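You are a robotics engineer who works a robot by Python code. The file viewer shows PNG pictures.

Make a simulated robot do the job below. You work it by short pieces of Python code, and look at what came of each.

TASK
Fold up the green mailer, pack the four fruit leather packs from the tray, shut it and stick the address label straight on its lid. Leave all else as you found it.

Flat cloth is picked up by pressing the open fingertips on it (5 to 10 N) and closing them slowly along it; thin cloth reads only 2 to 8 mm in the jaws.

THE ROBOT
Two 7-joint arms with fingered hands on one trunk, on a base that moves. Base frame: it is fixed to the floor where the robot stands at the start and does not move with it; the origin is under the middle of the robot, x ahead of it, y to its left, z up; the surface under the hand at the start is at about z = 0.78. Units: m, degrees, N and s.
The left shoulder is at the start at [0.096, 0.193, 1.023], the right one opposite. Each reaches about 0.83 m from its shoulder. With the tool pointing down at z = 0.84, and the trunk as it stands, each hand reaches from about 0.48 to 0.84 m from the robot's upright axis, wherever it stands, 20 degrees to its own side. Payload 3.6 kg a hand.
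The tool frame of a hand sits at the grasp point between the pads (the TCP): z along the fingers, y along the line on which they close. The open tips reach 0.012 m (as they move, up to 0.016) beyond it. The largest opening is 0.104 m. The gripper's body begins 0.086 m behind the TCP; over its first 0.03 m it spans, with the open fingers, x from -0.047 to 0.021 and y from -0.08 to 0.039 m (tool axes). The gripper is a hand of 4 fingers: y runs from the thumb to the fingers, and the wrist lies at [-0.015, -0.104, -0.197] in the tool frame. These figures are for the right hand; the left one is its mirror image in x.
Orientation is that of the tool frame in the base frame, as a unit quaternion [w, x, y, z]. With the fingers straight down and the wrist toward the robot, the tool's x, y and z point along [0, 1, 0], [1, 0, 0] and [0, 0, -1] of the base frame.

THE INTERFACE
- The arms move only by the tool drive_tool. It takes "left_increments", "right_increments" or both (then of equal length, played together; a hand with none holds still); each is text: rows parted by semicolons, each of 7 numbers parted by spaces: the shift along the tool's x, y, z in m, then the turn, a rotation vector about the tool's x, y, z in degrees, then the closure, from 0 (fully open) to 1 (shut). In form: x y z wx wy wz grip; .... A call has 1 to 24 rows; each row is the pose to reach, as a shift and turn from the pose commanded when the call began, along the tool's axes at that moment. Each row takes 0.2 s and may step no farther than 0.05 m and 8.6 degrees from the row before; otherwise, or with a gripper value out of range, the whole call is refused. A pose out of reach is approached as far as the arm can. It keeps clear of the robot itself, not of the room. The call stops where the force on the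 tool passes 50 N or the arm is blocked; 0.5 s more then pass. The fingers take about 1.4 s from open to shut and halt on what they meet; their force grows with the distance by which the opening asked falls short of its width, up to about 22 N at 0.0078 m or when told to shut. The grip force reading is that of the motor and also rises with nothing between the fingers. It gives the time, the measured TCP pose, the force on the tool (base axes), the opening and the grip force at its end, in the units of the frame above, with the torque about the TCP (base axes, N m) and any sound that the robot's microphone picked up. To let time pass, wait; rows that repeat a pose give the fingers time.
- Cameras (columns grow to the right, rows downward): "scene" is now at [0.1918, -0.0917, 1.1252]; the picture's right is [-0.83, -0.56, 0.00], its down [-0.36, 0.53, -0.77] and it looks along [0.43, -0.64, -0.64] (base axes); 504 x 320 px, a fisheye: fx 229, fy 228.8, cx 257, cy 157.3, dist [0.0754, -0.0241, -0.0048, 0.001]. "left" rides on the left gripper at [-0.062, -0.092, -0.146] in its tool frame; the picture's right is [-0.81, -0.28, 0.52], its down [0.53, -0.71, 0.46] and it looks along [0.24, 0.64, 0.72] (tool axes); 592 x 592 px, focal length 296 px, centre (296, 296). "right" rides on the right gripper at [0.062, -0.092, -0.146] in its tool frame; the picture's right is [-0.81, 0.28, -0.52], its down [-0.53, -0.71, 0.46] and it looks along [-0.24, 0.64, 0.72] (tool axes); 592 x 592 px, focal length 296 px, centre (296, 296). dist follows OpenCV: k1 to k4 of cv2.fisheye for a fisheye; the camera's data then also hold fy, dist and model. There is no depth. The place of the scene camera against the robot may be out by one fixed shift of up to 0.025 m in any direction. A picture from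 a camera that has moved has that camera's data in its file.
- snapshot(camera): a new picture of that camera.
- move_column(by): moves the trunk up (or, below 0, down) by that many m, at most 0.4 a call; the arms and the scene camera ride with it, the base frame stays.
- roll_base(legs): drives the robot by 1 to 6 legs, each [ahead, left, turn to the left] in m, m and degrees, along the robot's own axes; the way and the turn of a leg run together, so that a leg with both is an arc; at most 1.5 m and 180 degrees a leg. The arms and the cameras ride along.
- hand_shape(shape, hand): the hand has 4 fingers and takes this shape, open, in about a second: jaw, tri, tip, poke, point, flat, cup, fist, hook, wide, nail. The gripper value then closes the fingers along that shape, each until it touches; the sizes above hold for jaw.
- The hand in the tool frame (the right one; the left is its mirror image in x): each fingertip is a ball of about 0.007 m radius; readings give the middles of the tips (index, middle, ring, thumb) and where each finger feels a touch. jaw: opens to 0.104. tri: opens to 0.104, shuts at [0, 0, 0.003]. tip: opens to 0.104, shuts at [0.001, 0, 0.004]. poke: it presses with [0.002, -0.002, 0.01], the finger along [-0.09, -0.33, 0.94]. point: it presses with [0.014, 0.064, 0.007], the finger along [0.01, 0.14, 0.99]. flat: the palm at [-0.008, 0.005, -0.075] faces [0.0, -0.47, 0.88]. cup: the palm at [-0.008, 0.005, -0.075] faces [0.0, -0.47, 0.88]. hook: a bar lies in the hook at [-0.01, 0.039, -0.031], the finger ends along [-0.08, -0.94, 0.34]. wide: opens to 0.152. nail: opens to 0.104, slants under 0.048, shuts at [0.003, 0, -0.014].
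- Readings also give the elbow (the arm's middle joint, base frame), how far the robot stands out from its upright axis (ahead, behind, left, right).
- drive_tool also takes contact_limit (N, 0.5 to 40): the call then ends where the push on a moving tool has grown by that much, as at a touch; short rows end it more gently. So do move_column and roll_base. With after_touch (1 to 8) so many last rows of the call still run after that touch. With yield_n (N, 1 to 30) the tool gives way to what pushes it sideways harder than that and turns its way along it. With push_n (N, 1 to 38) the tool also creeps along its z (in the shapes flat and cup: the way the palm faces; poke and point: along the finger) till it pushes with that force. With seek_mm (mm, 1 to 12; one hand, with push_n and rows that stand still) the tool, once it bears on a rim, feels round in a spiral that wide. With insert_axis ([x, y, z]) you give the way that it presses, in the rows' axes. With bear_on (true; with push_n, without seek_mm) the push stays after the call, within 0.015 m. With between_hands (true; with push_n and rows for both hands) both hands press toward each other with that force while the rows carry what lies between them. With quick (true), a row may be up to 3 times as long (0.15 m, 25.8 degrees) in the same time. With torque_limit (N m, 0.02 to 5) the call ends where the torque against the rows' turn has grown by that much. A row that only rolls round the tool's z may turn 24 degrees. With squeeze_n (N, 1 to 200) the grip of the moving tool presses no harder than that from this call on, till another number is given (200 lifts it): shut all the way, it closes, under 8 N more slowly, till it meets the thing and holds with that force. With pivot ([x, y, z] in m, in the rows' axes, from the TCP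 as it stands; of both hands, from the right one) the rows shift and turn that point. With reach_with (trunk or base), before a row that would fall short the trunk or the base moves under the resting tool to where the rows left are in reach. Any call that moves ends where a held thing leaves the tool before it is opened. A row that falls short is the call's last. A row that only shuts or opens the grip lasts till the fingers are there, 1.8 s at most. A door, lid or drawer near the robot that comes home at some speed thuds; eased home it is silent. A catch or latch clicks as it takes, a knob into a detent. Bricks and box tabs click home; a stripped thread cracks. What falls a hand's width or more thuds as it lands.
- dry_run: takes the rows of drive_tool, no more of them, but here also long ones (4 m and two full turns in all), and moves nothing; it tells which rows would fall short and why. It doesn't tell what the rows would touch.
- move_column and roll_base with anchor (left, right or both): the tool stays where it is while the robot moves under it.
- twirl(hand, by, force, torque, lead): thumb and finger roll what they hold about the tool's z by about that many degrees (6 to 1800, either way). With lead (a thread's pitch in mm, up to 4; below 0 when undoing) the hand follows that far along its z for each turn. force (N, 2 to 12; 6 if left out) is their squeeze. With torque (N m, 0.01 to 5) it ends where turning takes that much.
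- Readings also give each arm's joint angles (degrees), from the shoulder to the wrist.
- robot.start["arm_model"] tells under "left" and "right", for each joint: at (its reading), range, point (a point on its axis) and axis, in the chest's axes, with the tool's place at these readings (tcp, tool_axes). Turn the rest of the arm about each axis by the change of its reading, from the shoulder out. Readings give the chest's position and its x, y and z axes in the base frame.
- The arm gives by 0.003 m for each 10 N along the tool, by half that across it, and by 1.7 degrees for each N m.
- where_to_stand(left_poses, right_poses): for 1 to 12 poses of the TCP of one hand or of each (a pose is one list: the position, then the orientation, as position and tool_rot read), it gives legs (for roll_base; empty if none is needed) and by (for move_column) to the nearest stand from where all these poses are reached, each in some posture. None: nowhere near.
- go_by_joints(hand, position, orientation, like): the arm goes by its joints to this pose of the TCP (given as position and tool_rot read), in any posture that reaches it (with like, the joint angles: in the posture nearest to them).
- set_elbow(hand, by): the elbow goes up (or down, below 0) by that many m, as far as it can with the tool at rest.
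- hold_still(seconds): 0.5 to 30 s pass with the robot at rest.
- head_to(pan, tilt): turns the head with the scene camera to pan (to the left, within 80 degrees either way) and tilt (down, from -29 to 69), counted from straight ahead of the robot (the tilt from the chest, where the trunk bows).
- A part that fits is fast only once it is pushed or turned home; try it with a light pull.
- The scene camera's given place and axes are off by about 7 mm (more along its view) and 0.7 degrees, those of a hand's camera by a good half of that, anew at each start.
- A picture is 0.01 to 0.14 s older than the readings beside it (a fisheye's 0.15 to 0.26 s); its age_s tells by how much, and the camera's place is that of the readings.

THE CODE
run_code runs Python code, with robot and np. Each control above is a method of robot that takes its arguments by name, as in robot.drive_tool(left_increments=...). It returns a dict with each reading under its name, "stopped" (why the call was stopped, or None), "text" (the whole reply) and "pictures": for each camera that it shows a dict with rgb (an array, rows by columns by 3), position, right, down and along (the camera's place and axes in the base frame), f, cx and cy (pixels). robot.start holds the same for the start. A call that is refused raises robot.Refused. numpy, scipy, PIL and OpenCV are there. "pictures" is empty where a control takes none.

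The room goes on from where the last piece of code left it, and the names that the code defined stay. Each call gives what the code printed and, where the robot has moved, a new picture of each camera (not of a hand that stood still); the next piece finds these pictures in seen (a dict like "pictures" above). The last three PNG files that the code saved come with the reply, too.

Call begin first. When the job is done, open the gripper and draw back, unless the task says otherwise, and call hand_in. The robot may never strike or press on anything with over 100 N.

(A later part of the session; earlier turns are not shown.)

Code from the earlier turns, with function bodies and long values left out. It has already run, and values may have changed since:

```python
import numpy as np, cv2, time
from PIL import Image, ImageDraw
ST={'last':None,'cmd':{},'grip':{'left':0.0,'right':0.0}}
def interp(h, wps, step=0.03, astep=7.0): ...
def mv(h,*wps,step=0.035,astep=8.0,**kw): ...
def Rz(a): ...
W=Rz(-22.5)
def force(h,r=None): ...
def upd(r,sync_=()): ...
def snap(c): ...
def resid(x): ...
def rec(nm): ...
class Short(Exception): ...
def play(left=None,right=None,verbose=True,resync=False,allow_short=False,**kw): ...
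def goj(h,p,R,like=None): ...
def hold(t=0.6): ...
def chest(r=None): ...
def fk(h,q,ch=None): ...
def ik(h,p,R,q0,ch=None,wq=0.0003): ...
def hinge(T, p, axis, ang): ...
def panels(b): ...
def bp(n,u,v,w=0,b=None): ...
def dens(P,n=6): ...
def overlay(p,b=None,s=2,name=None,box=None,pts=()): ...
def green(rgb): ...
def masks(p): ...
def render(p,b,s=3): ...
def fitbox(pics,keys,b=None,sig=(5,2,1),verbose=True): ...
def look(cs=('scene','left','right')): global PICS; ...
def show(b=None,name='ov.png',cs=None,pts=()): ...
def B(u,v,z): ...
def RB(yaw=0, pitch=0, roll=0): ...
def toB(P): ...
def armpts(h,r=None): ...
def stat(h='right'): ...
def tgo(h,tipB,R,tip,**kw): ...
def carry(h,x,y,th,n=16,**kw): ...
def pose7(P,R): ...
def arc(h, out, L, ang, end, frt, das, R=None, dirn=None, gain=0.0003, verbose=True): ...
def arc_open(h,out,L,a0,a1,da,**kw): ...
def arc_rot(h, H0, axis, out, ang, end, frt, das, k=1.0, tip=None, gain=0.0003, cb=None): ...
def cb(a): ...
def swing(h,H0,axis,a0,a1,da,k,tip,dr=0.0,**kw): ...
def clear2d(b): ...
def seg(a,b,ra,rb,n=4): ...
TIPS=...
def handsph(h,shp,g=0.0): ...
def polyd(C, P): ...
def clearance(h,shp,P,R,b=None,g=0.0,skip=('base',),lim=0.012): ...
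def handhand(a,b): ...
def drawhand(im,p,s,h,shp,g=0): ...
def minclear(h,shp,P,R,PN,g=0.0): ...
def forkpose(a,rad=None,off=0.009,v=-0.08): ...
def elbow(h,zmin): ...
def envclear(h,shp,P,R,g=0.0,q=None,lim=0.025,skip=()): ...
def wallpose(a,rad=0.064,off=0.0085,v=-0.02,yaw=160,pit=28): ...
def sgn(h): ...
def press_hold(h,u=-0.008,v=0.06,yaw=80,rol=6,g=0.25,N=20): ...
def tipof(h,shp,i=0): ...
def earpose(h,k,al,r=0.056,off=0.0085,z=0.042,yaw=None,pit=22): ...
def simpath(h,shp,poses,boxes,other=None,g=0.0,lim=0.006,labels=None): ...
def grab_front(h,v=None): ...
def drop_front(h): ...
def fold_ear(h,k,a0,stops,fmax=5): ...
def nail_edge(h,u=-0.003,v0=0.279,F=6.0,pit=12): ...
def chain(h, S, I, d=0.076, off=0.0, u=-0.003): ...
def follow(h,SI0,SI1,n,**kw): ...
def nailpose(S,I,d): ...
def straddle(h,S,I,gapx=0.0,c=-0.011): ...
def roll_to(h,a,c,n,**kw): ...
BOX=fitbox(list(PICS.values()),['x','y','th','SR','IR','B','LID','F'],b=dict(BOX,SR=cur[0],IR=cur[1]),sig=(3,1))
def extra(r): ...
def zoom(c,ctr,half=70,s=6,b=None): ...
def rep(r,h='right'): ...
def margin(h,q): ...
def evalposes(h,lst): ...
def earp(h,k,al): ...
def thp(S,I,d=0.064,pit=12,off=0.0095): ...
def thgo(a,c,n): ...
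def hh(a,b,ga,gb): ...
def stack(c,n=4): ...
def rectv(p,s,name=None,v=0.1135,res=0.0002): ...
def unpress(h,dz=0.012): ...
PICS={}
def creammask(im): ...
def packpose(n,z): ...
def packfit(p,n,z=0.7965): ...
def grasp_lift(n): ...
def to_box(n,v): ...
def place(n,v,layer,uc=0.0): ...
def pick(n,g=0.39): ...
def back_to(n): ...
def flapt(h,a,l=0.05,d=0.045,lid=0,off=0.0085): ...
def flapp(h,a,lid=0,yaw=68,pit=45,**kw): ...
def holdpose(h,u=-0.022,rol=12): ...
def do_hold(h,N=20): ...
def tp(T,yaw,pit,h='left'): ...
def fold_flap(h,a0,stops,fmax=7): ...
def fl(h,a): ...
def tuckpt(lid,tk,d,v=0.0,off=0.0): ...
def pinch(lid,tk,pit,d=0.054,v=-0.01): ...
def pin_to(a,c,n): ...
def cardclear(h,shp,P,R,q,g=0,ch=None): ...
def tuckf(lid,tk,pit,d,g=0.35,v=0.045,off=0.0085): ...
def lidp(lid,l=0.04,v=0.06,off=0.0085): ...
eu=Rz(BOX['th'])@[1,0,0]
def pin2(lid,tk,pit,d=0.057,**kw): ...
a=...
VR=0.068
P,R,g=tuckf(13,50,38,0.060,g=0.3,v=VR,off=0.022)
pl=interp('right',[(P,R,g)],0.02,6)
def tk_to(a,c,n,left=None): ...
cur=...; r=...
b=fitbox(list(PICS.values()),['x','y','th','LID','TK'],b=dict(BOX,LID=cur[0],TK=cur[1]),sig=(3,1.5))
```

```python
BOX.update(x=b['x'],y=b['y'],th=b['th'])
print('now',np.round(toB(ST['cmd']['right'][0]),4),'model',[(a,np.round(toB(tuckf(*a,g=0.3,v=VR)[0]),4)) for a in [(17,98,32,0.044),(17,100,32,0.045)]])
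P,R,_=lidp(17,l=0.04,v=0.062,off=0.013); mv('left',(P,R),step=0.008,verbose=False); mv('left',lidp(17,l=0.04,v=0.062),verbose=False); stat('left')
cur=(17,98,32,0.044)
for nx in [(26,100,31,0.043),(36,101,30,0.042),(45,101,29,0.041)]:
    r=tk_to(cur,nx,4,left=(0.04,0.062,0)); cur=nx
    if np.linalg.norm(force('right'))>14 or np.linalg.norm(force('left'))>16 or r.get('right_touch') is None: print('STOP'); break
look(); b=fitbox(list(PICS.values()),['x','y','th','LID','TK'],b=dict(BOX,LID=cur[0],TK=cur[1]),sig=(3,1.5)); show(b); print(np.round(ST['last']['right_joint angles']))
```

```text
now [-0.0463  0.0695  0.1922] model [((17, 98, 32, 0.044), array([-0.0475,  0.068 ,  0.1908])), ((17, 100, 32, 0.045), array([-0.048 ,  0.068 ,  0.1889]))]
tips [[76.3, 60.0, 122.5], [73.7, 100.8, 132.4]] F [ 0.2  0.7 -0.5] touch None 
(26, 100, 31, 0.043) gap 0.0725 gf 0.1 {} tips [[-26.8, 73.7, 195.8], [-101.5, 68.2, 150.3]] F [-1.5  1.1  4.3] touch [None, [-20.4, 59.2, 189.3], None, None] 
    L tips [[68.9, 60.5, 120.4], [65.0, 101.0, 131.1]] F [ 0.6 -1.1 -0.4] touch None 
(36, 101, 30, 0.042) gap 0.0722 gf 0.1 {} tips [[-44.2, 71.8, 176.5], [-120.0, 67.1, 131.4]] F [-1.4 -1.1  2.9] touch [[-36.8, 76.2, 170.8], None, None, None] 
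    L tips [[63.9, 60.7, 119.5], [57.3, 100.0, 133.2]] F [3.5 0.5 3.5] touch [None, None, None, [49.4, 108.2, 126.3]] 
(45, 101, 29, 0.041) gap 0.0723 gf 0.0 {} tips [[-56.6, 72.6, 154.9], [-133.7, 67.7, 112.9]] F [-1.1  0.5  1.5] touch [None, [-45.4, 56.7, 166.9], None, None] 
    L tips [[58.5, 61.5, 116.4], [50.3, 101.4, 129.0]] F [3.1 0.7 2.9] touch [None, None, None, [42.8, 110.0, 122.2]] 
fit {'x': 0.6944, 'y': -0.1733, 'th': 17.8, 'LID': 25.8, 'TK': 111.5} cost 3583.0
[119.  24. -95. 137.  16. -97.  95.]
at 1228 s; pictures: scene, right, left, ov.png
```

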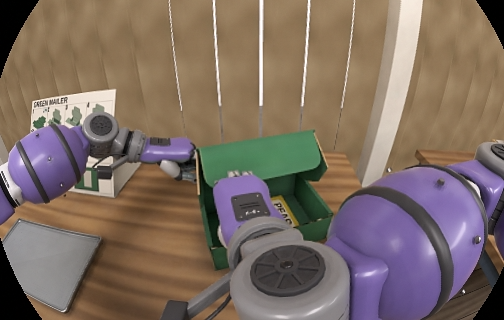

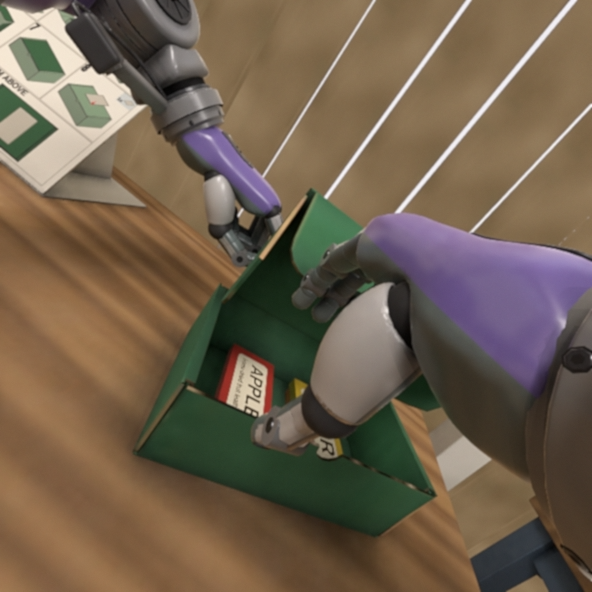

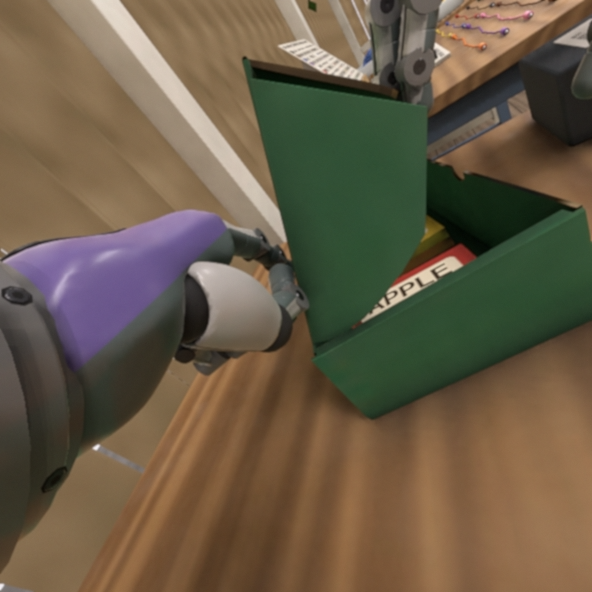

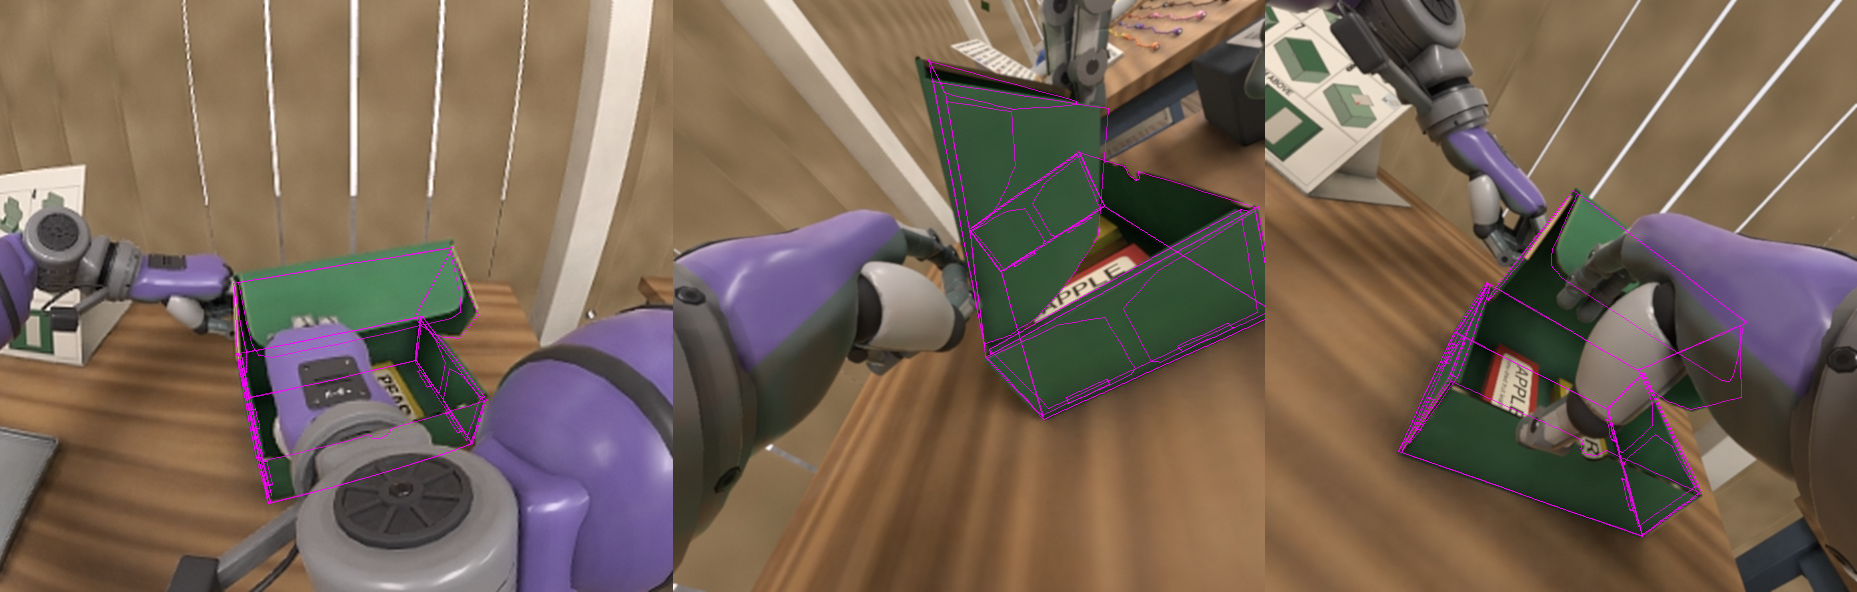

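```python
P,R=ST['cmd']['right']
r=mv('right',(P-eu*0.025+[0,0,0.015],R),(P-eu*0.03+[0,0,0.06],R),step=0.01,verbose=False); rep(r); stat('left')
look(); b=fitbox(list(PICS.values()),['x','y','th','LID','TK','DL','DR'],b=dict(b,LID=24,TK=80),sig=(4,2.5,1.2)); show(b)
Bs=dict(BOX); BOX.update(b)
Image.fromarray(np.hstack([zoom('left',B(0.06,0.115,0.085),60,8),zoom('right',B(0.06,0.115,0.085),40,12)])).save('z.png')
```

```text
gap 0.0726 gf 0.1 {} tips [[-87.8, 72.4, 214.6], [-165.0, 67.3, 172.8]] F [ 1.   0.3 -0.5] touch None 
tips [[57.8, 61.2, 115.6], [49.1, 99.7, 128.3]] F [ 0.9 -0.4 -0.1] touch None 
fit {'x': 0.6898, 'y': -0.1753, 'th': 20.3, 'LID': 13.5, 'TK': 80.9, 'DL': 80.9, 'DR': 80.6} cost 2540.3
at 1230 s; pictures: scene, right, ov.png, z.png
```

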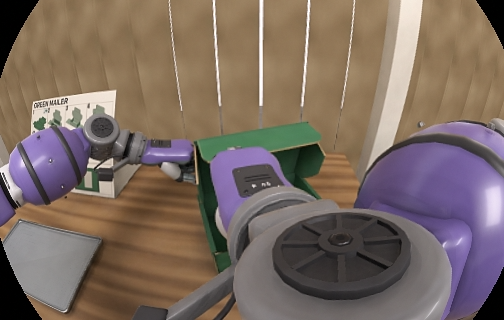

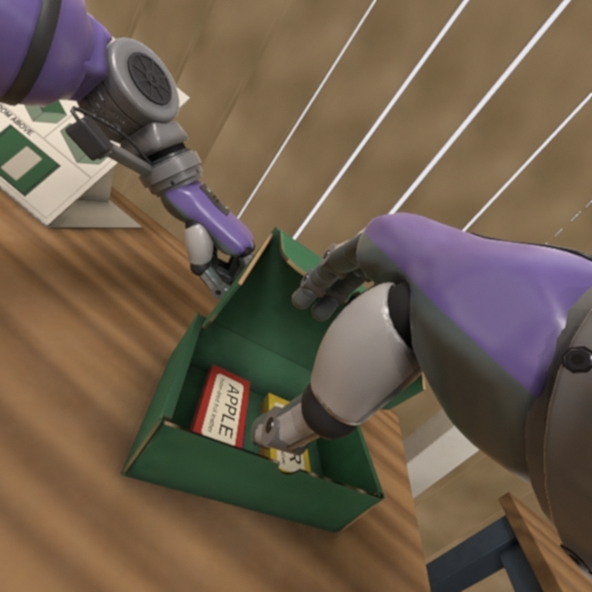

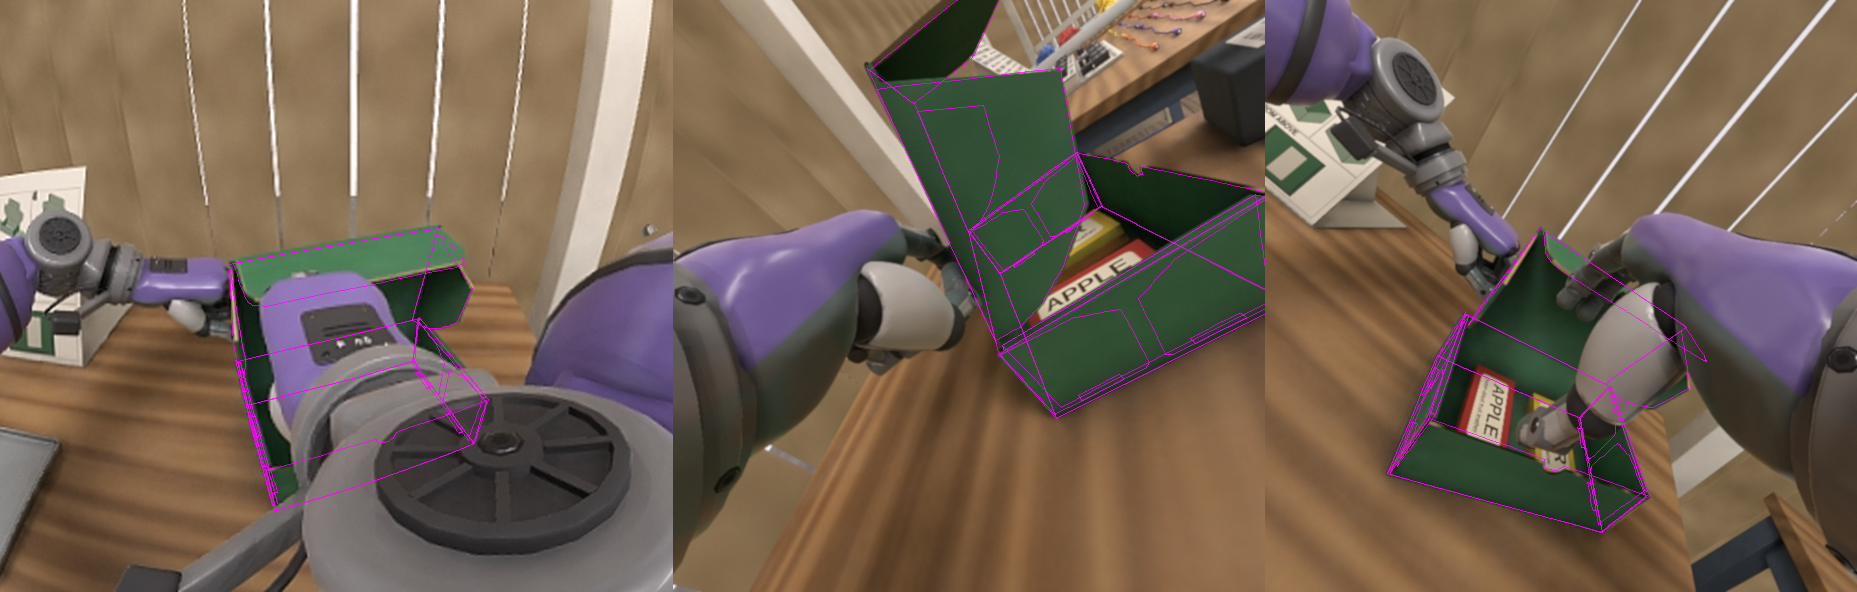

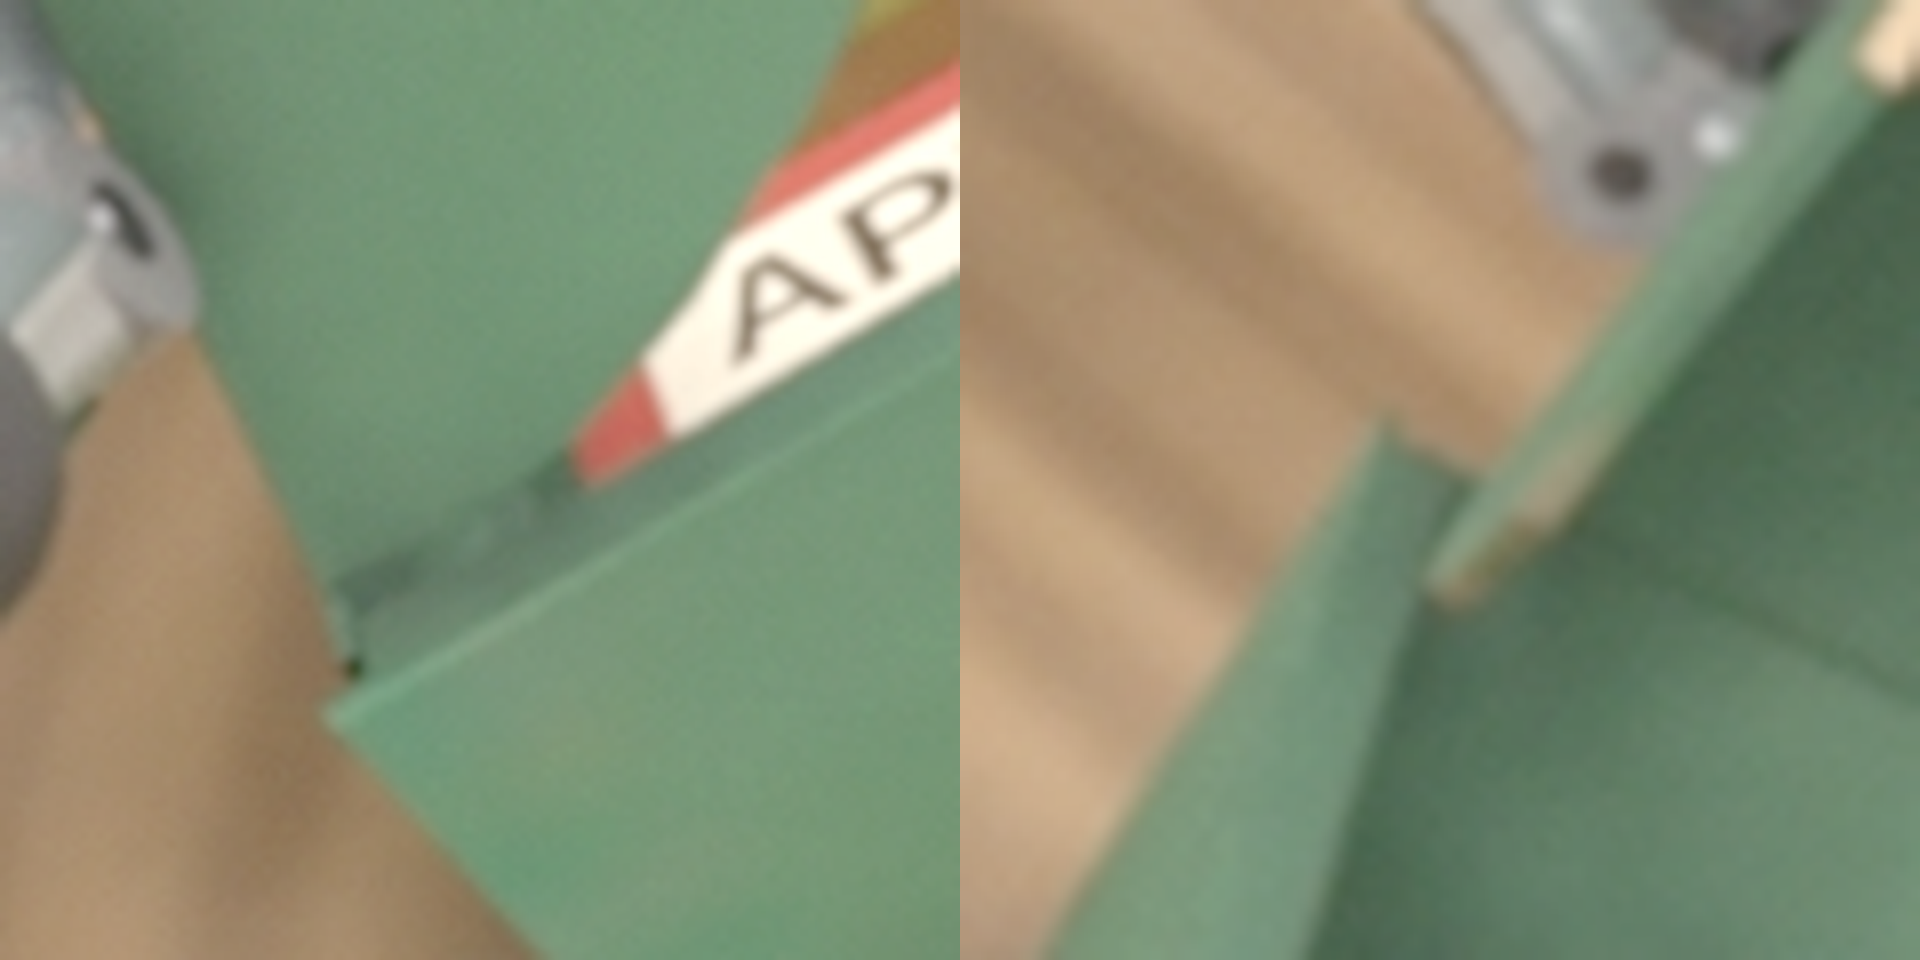

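```python
ev=Rz(BOX['th'])@[0,1,0]; eu=Rz(BOX['th'])@[1,0,0]
P,R=ST['cmd']['left']; mv('left',(P+eu*0.012,R),verbose=False); stat('left')
P,R=B(-0.05,-0.19,0.17),RB(0,5)
w=[(B(-0.09,-0.02,0.22),RB(0,20),0.3),(B(-0.075,-0.19,0.21),RB(0,10),0.3),(P,R,0.3)]
pl=interp('right',w,0.03,7); simpath('right','jaw',[p[:2] for p in pl],[BOX]*len(pl),g=0.3,lim=0.02)
```

```text
tips [[90.6, 58.0, 114.5], [86.1, 97.1, 127.2]] F [ 0.7  0.3 -0.1] touch None 
0 [124, 31, -83, 143, 32, -98, 89] 0.0 {} {} 
1 [124, 38, -80, 142, 37, -91, 83] 0.0 {} {} 
2 [125, 44, -78, 140, 43, -84, 77] 0.0 {} {} 
3 [125, 49, -76, 137, 49, -78, 70] 0.0 {'TK': (19, [-11, 43, 3])} {} 
4 [125, 53, -75, 134, 53, -74, 64] 0.0 {'TK': (15, [4, 43, 3])} {} 
5 [124, 57, -75, 131, 57, -70, 58] 0.0 {'TK': (11, [-11, 43, 3])} {} 
6 [124, 60, -75, 128, 61, -67, 52] 0.0 {'TK': (11, [4, 43, 3])} {} 
7 [124, 63, -75, 124, 65, -65, 45] 0.0 {} {} 
8 [124, 64, -75, 119, 69, -64, 39] 0.0 {} {} 
9 [124, 65, -75, 114, 73, -63, 32] 0.0 {} {} 
10 [123, 62, -76, 110, 73, -63, 31] 0.0 {} {} 
11 [122, 59, -77, 107, 72, -63, 30] 0.0 {} {}
at 1231 s; pictures: scene, left
```

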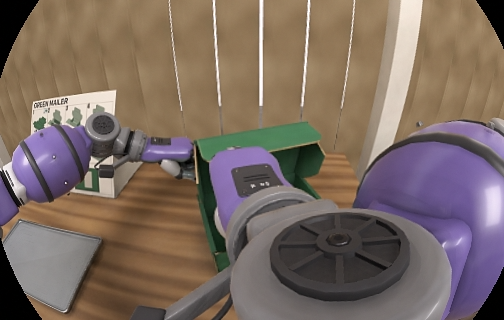

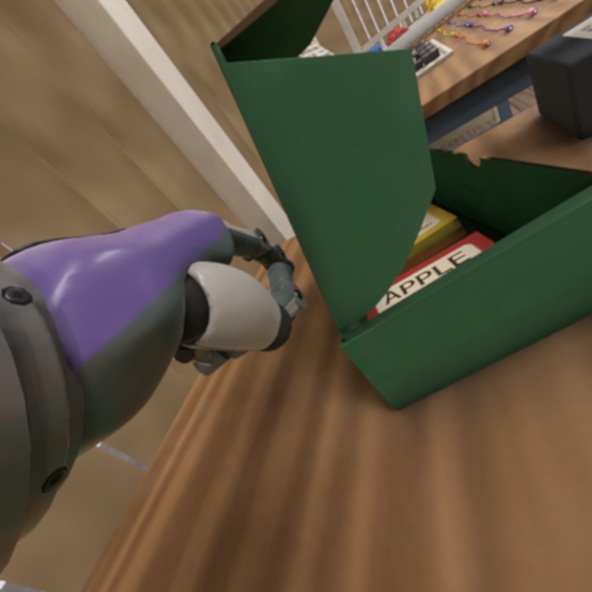

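```python
P,R=ST['cmd']['left']; mv('left',(P+eu*0.01+ev*0.03,R),(P+eu*0.01+ev*0.13+[0,0,0.01],R),verbose=False); stat('left')
r=robot.roll_base(legs=[[-0.04,-0.02,0]]); upd(r,('left','right')); print(r['stopped'],r['robot x, y, heading'],chest()[0])
P,R=B(-0.06,-0.19,0.16),RB(0,5)
w=[(B(-0.11,-0.02,0.22),RB(0,20),0.3),(B(-0.095,-0.19,0.20),RB(0,10),0.3),(P,R,0.3)]
pl=interp('right',w,0.03,7); print([clearance('right','jaw',*p[:2],g=0.3,lim=0.015) for p in pl]); print([envclear('right','jaw',*p[:2],g=0.3,lim=0.03) for p in pl[-3:]])
play(right=pl,verbose=False); hold(0.5)
look(); b=fitbox(list(PICS.values()),['x','y','th','LID','TK','DL','DR'],sig=(3,1.2)); show(b); BOX.update(b)
Image.fromarray(np.hstack([zoom('right',B(0.06,-0.115,0.09),50,9),zoom('right',B(0.06,-0.115,0.09),50,9,b=b)])).save('z.png')
```

```text
tips [[100.6, 186.8, 124.7], [96.0, 225.9, 137.4]] F [-0.5  0.5  0.3] touch None 
None [0.0002, -0.2053, -22.6] [ 0.14655673 -0.18997625  1.0923    ]
[{}, {}, {}, {}, {}, {}, {}, {}, {}, {}, {}, {}]
[{}, {}, {}]
fit {'x': 0.6906, 'y': -0.1757, 'th': 20.7, 'LID': 12.0, 'TK': 83.5, 'DL': 84.5, 'DR': 84.5} cost 3036.0
at 1237 s; pictures: scene, right, left, ov.png, z.png
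```

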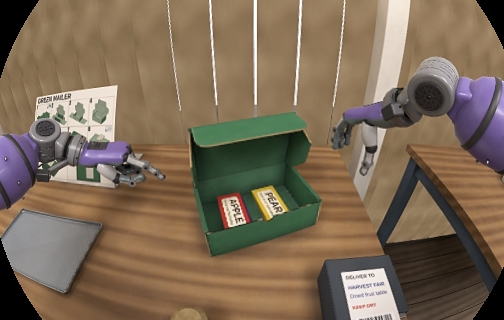

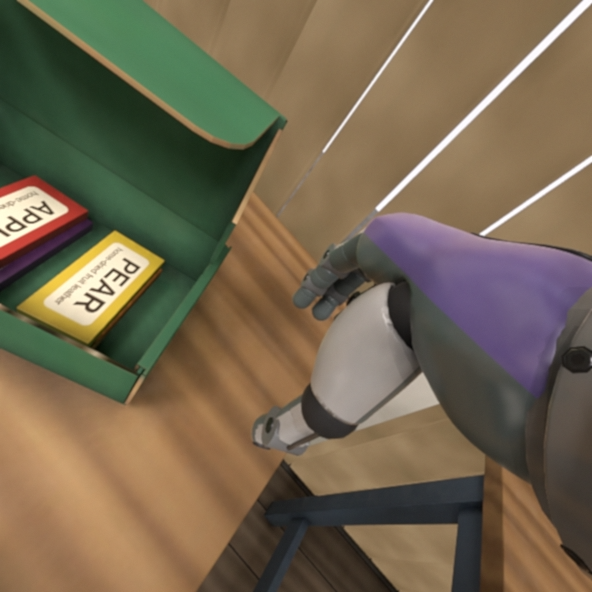

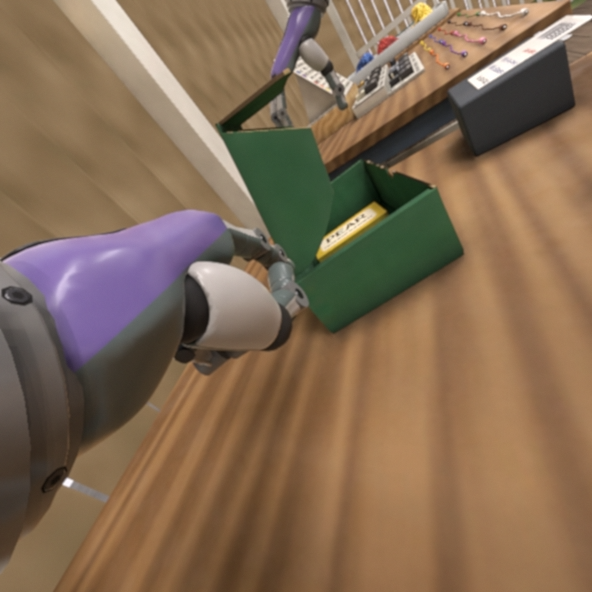

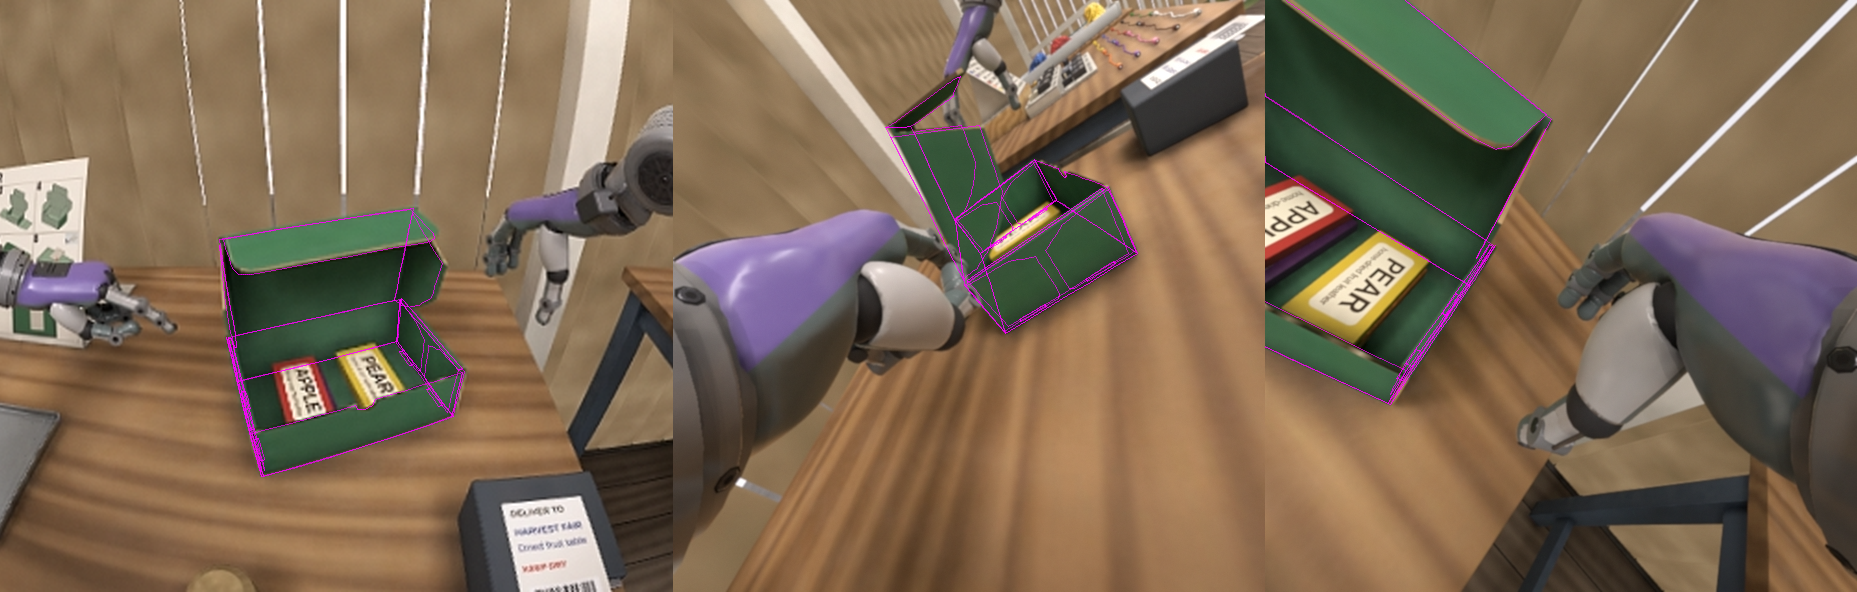

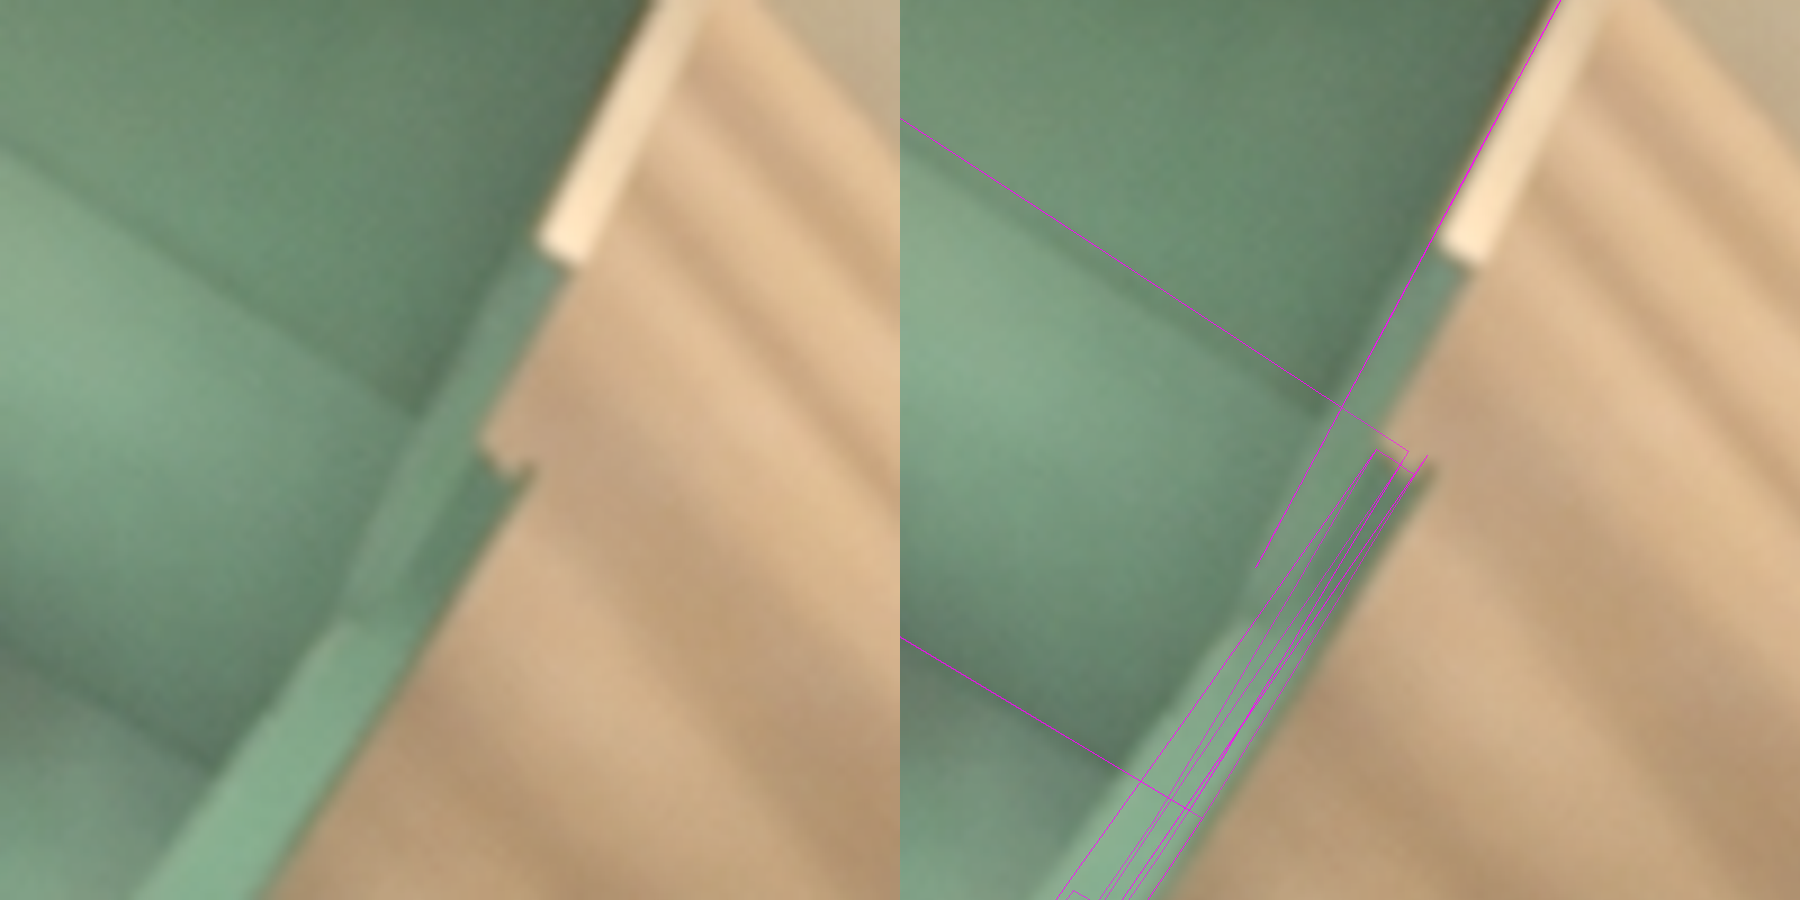

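```python
import inspect
look()
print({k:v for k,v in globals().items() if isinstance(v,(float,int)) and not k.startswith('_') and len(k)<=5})
for nm in ['PANELS','PAN','panels','MODEL']:
    if nm in globals(): print(nm, globals()[nm])
show(BOX,'ov.png')
Image.fromarray(np.hstack([PICS['left']['rgb'],PICS['right']['rgb']])).save('raw.png')
stat('left'); stat('right')
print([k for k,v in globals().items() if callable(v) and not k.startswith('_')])
```

```text
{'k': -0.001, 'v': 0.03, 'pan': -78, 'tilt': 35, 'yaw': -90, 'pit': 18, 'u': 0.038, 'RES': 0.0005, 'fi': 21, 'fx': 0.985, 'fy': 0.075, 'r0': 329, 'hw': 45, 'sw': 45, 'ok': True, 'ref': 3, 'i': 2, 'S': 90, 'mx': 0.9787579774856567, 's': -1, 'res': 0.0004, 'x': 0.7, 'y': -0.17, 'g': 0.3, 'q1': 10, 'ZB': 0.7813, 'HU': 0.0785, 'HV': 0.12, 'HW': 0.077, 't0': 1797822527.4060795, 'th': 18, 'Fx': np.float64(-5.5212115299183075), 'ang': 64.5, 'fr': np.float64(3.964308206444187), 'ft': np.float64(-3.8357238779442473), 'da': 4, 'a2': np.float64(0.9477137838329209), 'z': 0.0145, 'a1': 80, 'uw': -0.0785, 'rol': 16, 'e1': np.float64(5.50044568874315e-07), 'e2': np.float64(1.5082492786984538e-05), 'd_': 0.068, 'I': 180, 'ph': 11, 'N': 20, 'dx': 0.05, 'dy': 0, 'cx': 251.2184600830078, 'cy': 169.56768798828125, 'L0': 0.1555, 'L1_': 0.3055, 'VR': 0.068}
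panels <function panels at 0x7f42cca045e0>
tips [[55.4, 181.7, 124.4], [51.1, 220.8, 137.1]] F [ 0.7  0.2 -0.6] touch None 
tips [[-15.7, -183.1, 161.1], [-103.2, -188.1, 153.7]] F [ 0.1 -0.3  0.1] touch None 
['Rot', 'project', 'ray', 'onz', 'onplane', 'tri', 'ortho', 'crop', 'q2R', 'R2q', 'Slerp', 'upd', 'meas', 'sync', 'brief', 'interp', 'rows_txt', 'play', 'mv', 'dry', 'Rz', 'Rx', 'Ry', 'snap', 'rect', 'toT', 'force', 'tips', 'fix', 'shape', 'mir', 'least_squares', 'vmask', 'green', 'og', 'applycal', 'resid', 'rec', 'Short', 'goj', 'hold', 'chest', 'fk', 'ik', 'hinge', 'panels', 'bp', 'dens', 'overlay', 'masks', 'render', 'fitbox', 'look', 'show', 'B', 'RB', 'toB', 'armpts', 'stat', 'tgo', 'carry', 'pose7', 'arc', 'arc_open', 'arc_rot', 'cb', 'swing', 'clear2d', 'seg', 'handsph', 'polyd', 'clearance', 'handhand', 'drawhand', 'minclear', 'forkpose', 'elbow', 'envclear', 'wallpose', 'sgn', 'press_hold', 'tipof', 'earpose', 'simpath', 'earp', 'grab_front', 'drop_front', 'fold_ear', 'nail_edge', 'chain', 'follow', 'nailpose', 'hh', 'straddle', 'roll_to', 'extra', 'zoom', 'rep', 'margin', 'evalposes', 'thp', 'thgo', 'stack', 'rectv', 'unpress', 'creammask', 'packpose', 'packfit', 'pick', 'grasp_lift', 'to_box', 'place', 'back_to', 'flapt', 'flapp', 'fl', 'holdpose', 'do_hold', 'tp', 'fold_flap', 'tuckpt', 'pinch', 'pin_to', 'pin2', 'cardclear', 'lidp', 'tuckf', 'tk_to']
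at 1237 s; pictures: ov.png, raw.png
```

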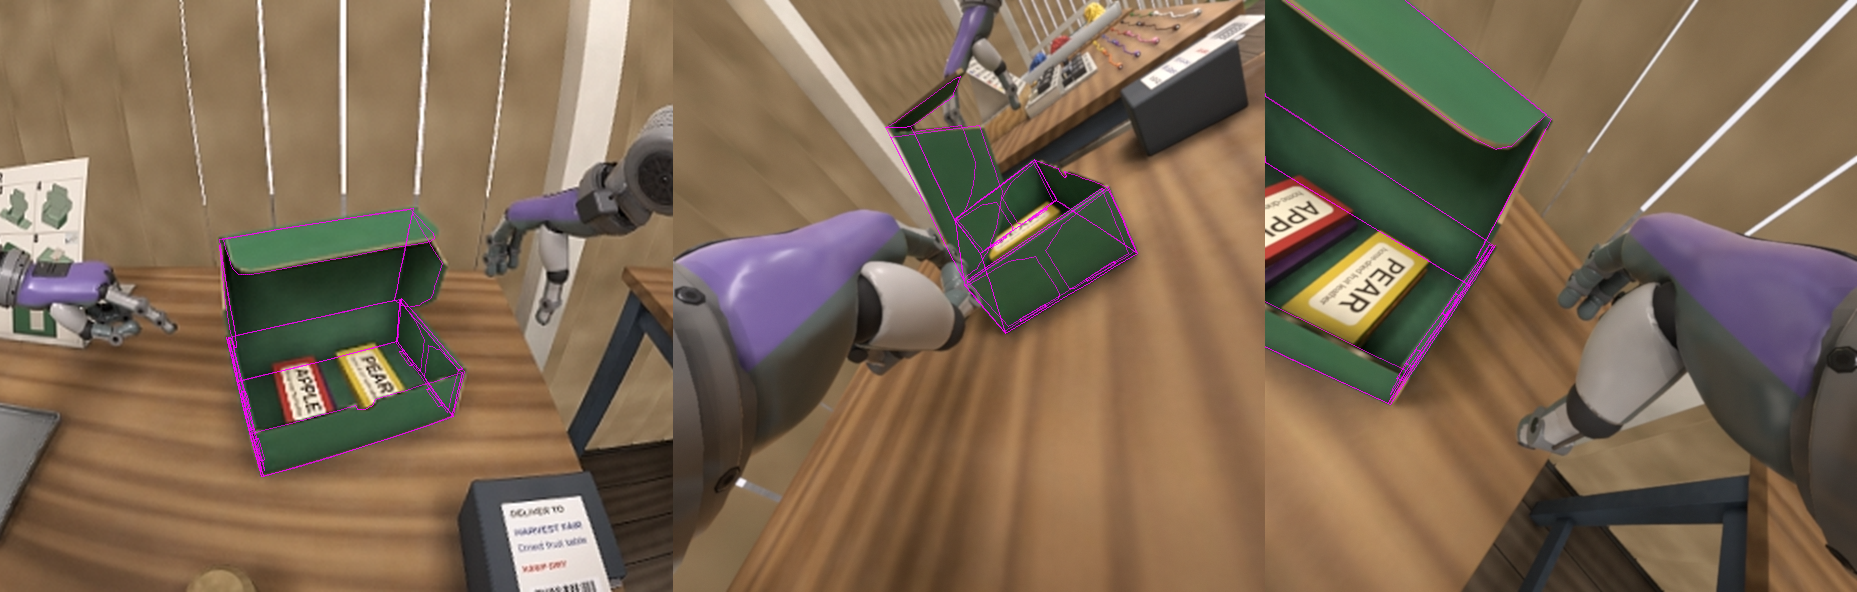

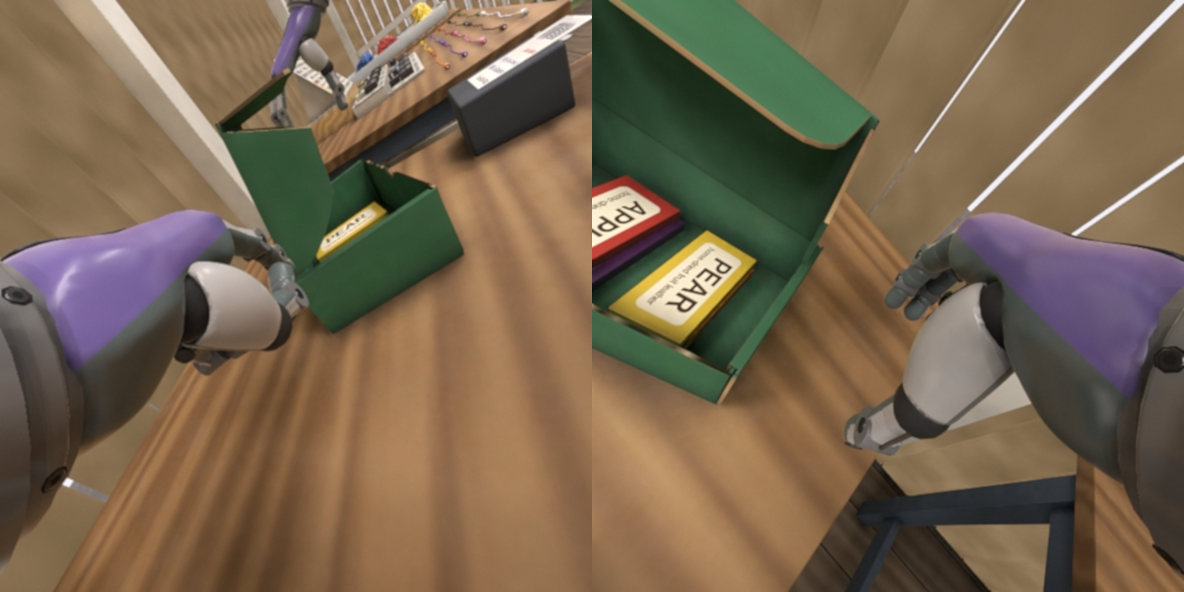

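```python
np.set_printoptions(precision=4,suppress=True,linewidth=200)
Pn=panels(BOX)
print(type(Pn), list(Pn.keys()) if isinstance(Pn,dict) else len(Pn))
for k,vv in Pn.items():
    try:
        print(k, (np.array([toB(p) for p in vv])*1000).round(1).tolist())
    except Exception as e: print(k,e,vv)
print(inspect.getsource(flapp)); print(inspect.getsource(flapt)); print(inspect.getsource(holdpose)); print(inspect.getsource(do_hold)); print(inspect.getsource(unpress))
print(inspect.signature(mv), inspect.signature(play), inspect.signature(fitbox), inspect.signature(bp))
```

```text
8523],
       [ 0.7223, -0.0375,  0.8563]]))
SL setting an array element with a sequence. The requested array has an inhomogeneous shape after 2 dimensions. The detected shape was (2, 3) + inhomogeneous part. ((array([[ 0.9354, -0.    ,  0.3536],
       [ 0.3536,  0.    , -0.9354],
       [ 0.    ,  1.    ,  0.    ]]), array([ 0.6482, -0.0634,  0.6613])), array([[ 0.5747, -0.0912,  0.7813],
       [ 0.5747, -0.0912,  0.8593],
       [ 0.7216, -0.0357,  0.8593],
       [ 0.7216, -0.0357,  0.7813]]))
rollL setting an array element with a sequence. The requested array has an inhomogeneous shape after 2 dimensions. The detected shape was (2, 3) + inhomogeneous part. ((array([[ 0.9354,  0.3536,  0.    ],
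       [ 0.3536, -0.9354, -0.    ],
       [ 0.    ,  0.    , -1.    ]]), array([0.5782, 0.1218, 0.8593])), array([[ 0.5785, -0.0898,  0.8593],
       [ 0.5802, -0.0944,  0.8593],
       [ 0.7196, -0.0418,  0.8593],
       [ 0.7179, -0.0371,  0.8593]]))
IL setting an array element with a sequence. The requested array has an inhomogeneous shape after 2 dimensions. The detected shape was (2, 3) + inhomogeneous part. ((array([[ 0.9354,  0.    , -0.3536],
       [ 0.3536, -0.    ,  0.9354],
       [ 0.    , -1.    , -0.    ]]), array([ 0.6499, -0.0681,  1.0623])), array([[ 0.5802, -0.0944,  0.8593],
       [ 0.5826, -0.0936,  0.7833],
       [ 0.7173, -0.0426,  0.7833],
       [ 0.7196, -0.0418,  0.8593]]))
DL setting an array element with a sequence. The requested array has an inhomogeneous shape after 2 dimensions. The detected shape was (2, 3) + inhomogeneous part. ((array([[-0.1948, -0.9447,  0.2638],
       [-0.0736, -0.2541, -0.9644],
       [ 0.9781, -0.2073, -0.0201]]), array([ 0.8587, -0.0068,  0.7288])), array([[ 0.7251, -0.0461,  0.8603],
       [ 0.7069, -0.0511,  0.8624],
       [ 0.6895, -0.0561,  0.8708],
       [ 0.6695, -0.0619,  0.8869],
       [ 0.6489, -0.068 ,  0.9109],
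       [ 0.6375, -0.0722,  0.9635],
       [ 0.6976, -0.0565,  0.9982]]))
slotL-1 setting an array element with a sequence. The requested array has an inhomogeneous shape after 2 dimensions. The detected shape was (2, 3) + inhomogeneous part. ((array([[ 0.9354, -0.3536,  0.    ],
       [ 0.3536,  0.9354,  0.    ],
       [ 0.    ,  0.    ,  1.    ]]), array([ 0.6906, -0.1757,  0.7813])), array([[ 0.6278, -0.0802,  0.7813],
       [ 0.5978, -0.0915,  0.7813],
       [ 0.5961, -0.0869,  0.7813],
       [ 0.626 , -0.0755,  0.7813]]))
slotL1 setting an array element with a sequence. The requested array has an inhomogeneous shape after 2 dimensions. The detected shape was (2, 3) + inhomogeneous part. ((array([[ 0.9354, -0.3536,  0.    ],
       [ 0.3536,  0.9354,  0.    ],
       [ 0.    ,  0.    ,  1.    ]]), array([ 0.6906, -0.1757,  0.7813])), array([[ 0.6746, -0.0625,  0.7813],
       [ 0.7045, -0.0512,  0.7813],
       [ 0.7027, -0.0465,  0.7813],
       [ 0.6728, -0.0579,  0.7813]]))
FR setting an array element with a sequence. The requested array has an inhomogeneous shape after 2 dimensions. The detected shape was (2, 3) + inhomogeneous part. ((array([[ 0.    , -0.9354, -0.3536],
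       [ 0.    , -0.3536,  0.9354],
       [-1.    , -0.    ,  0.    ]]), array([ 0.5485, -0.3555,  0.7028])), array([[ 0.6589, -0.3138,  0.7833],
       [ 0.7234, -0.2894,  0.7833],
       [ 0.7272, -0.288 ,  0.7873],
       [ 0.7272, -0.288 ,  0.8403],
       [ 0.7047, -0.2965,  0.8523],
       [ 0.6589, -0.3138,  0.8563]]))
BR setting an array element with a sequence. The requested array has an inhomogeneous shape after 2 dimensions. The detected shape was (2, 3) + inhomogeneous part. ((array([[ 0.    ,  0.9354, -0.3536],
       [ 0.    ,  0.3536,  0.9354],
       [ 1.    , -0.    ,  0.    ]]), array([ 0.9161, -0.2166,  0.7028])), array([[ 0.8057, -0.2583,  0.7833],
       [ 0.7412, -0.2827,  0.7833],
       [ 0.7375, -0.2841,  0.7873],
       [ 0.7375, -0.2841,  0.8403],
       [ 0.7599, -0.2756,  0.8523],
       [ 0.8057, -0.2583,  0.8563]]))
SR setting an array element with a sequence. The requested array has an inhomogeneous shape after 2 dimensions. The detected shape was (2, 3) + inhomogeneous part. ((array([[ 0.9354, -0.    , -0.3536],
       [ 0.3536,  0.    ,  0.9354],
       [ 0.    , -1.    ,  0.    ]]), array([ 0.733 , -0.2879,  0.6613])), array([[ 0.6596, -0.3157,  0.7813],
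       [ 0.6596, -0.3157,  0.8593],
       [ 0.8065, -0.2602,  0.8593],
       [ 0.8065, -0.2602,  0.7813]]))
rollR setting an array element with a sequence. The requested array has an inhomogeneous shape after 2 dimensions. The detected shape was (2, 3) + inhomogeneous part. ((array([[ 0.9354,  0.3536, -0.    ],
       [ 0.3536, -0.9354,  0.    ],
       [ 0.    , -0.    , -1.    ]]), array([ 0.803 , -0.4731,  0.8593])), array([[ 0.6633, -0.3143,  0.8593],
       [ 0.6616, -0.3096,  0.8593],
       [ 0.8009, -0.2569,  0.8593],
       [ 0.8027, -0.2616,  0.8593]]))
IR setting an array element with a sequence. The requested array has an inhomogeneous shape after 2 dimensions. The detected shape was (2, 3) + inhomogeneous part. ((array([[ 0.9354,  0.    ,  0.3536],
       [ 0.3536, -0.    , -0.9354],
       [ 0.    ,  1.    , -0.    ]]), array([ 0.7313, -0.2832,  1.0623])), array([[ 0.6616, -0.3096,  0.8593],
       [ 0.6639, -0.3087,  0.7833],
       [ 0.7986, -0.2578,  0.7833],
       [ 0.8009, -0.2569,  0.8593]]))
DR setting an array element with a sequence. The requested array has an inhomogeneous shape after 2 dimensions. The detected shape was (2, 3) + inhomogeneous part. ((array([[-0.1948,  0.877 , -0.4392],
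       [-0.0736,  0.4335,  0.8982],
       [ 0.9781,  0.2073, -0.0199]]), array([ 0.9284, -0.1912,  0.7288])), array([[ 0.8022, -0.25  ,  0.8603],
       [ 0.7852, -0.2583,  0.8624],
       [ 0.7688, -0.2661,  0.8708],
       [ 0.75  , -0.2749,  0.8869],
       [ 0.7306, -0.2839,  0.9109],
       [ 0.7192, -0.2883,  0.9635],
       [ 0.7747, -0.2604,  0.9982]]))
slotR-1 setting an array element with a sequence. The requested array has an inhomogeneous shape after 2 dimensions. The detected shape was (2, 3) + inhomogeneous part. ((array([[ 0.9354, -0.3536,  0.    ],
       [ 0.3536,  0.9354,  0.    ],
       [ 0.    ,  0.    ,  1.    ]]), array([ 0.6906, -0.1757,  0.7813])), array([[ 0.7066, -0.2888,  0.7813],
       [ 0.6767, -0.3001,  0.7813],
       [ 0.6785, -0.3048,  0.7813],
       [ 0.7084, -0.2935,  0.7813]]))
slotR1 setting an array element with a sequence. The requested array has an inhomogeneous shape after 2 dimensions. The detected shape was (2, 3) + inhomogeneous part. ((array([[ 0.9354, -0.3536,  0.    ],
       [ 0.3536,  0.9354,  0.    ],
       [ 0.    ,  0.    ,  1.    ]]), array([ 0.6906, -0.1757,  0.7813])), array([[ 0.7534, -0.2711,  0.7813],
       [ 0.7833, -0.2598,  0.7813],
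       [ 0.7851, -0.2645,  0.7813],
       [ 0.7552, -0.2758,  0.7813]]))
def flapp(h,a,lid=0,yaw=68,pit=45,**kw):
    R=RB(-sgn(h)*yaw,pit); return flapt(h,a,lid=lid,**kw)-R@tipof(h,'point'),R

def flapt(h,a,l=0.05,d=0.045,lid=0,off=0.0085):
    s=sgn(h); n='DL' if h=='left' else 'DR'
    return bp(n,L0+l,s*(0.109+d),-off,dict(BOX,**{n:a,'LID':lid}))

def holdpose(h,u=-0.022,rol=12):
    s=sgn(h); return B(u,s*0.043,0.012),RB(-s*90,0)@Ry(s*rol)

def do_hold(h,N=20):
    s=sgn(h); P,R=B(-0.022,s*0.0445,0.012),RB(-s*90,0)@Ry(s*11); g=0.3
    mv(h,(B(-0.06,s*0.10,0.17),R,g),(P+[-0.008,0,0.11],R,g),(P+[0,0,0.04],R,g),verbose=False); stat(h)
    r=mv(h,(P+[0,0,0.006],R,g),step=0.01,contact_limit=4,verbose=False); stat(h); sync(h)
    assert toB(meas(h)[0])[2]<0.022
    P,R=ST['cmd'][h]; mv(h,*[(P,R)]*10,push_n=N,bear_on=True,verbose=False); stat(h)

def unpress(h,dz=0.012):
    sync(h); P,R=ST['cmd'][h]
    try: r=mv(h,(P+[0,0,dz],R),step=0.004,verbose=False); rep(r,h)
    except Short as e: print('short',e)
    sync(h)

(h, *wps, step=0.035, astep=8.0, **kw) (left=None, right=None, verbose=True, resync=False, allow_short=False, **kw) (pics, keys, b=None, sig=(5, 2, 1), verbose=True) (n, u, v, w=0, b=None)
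at 1237 s; pictures: none, as the robot has not moved
```

```python
print(TIPS['point'], TIPS['jaw'])
P,R,g=tuckf(12,83.5,5,0.012,g=0.3,v=0.006)
print(toB(P)*1000)
mv('right',(B(-0.06,-0.19,0.27),RB(0,5),0.3),(P+[0,0,0.04],R,g),(P+[0,0,0.012],R,g),verbose=False); stat('right')
look()
BOX.update(fitbox(list(PICS.values()),['x','y','th','LID','TK'],b=BOX))
print(BOX)
show(BOX)
```

```text
Traceback (most recent call last):
  File "code191", line 2, in <module>
    print(TIPS['point'], TIPS['jaw'])
                         ~~~~^^^^^^^
KeyError: 'jaw'
at 1237 s; pictures: none, as the robot has not moved
```

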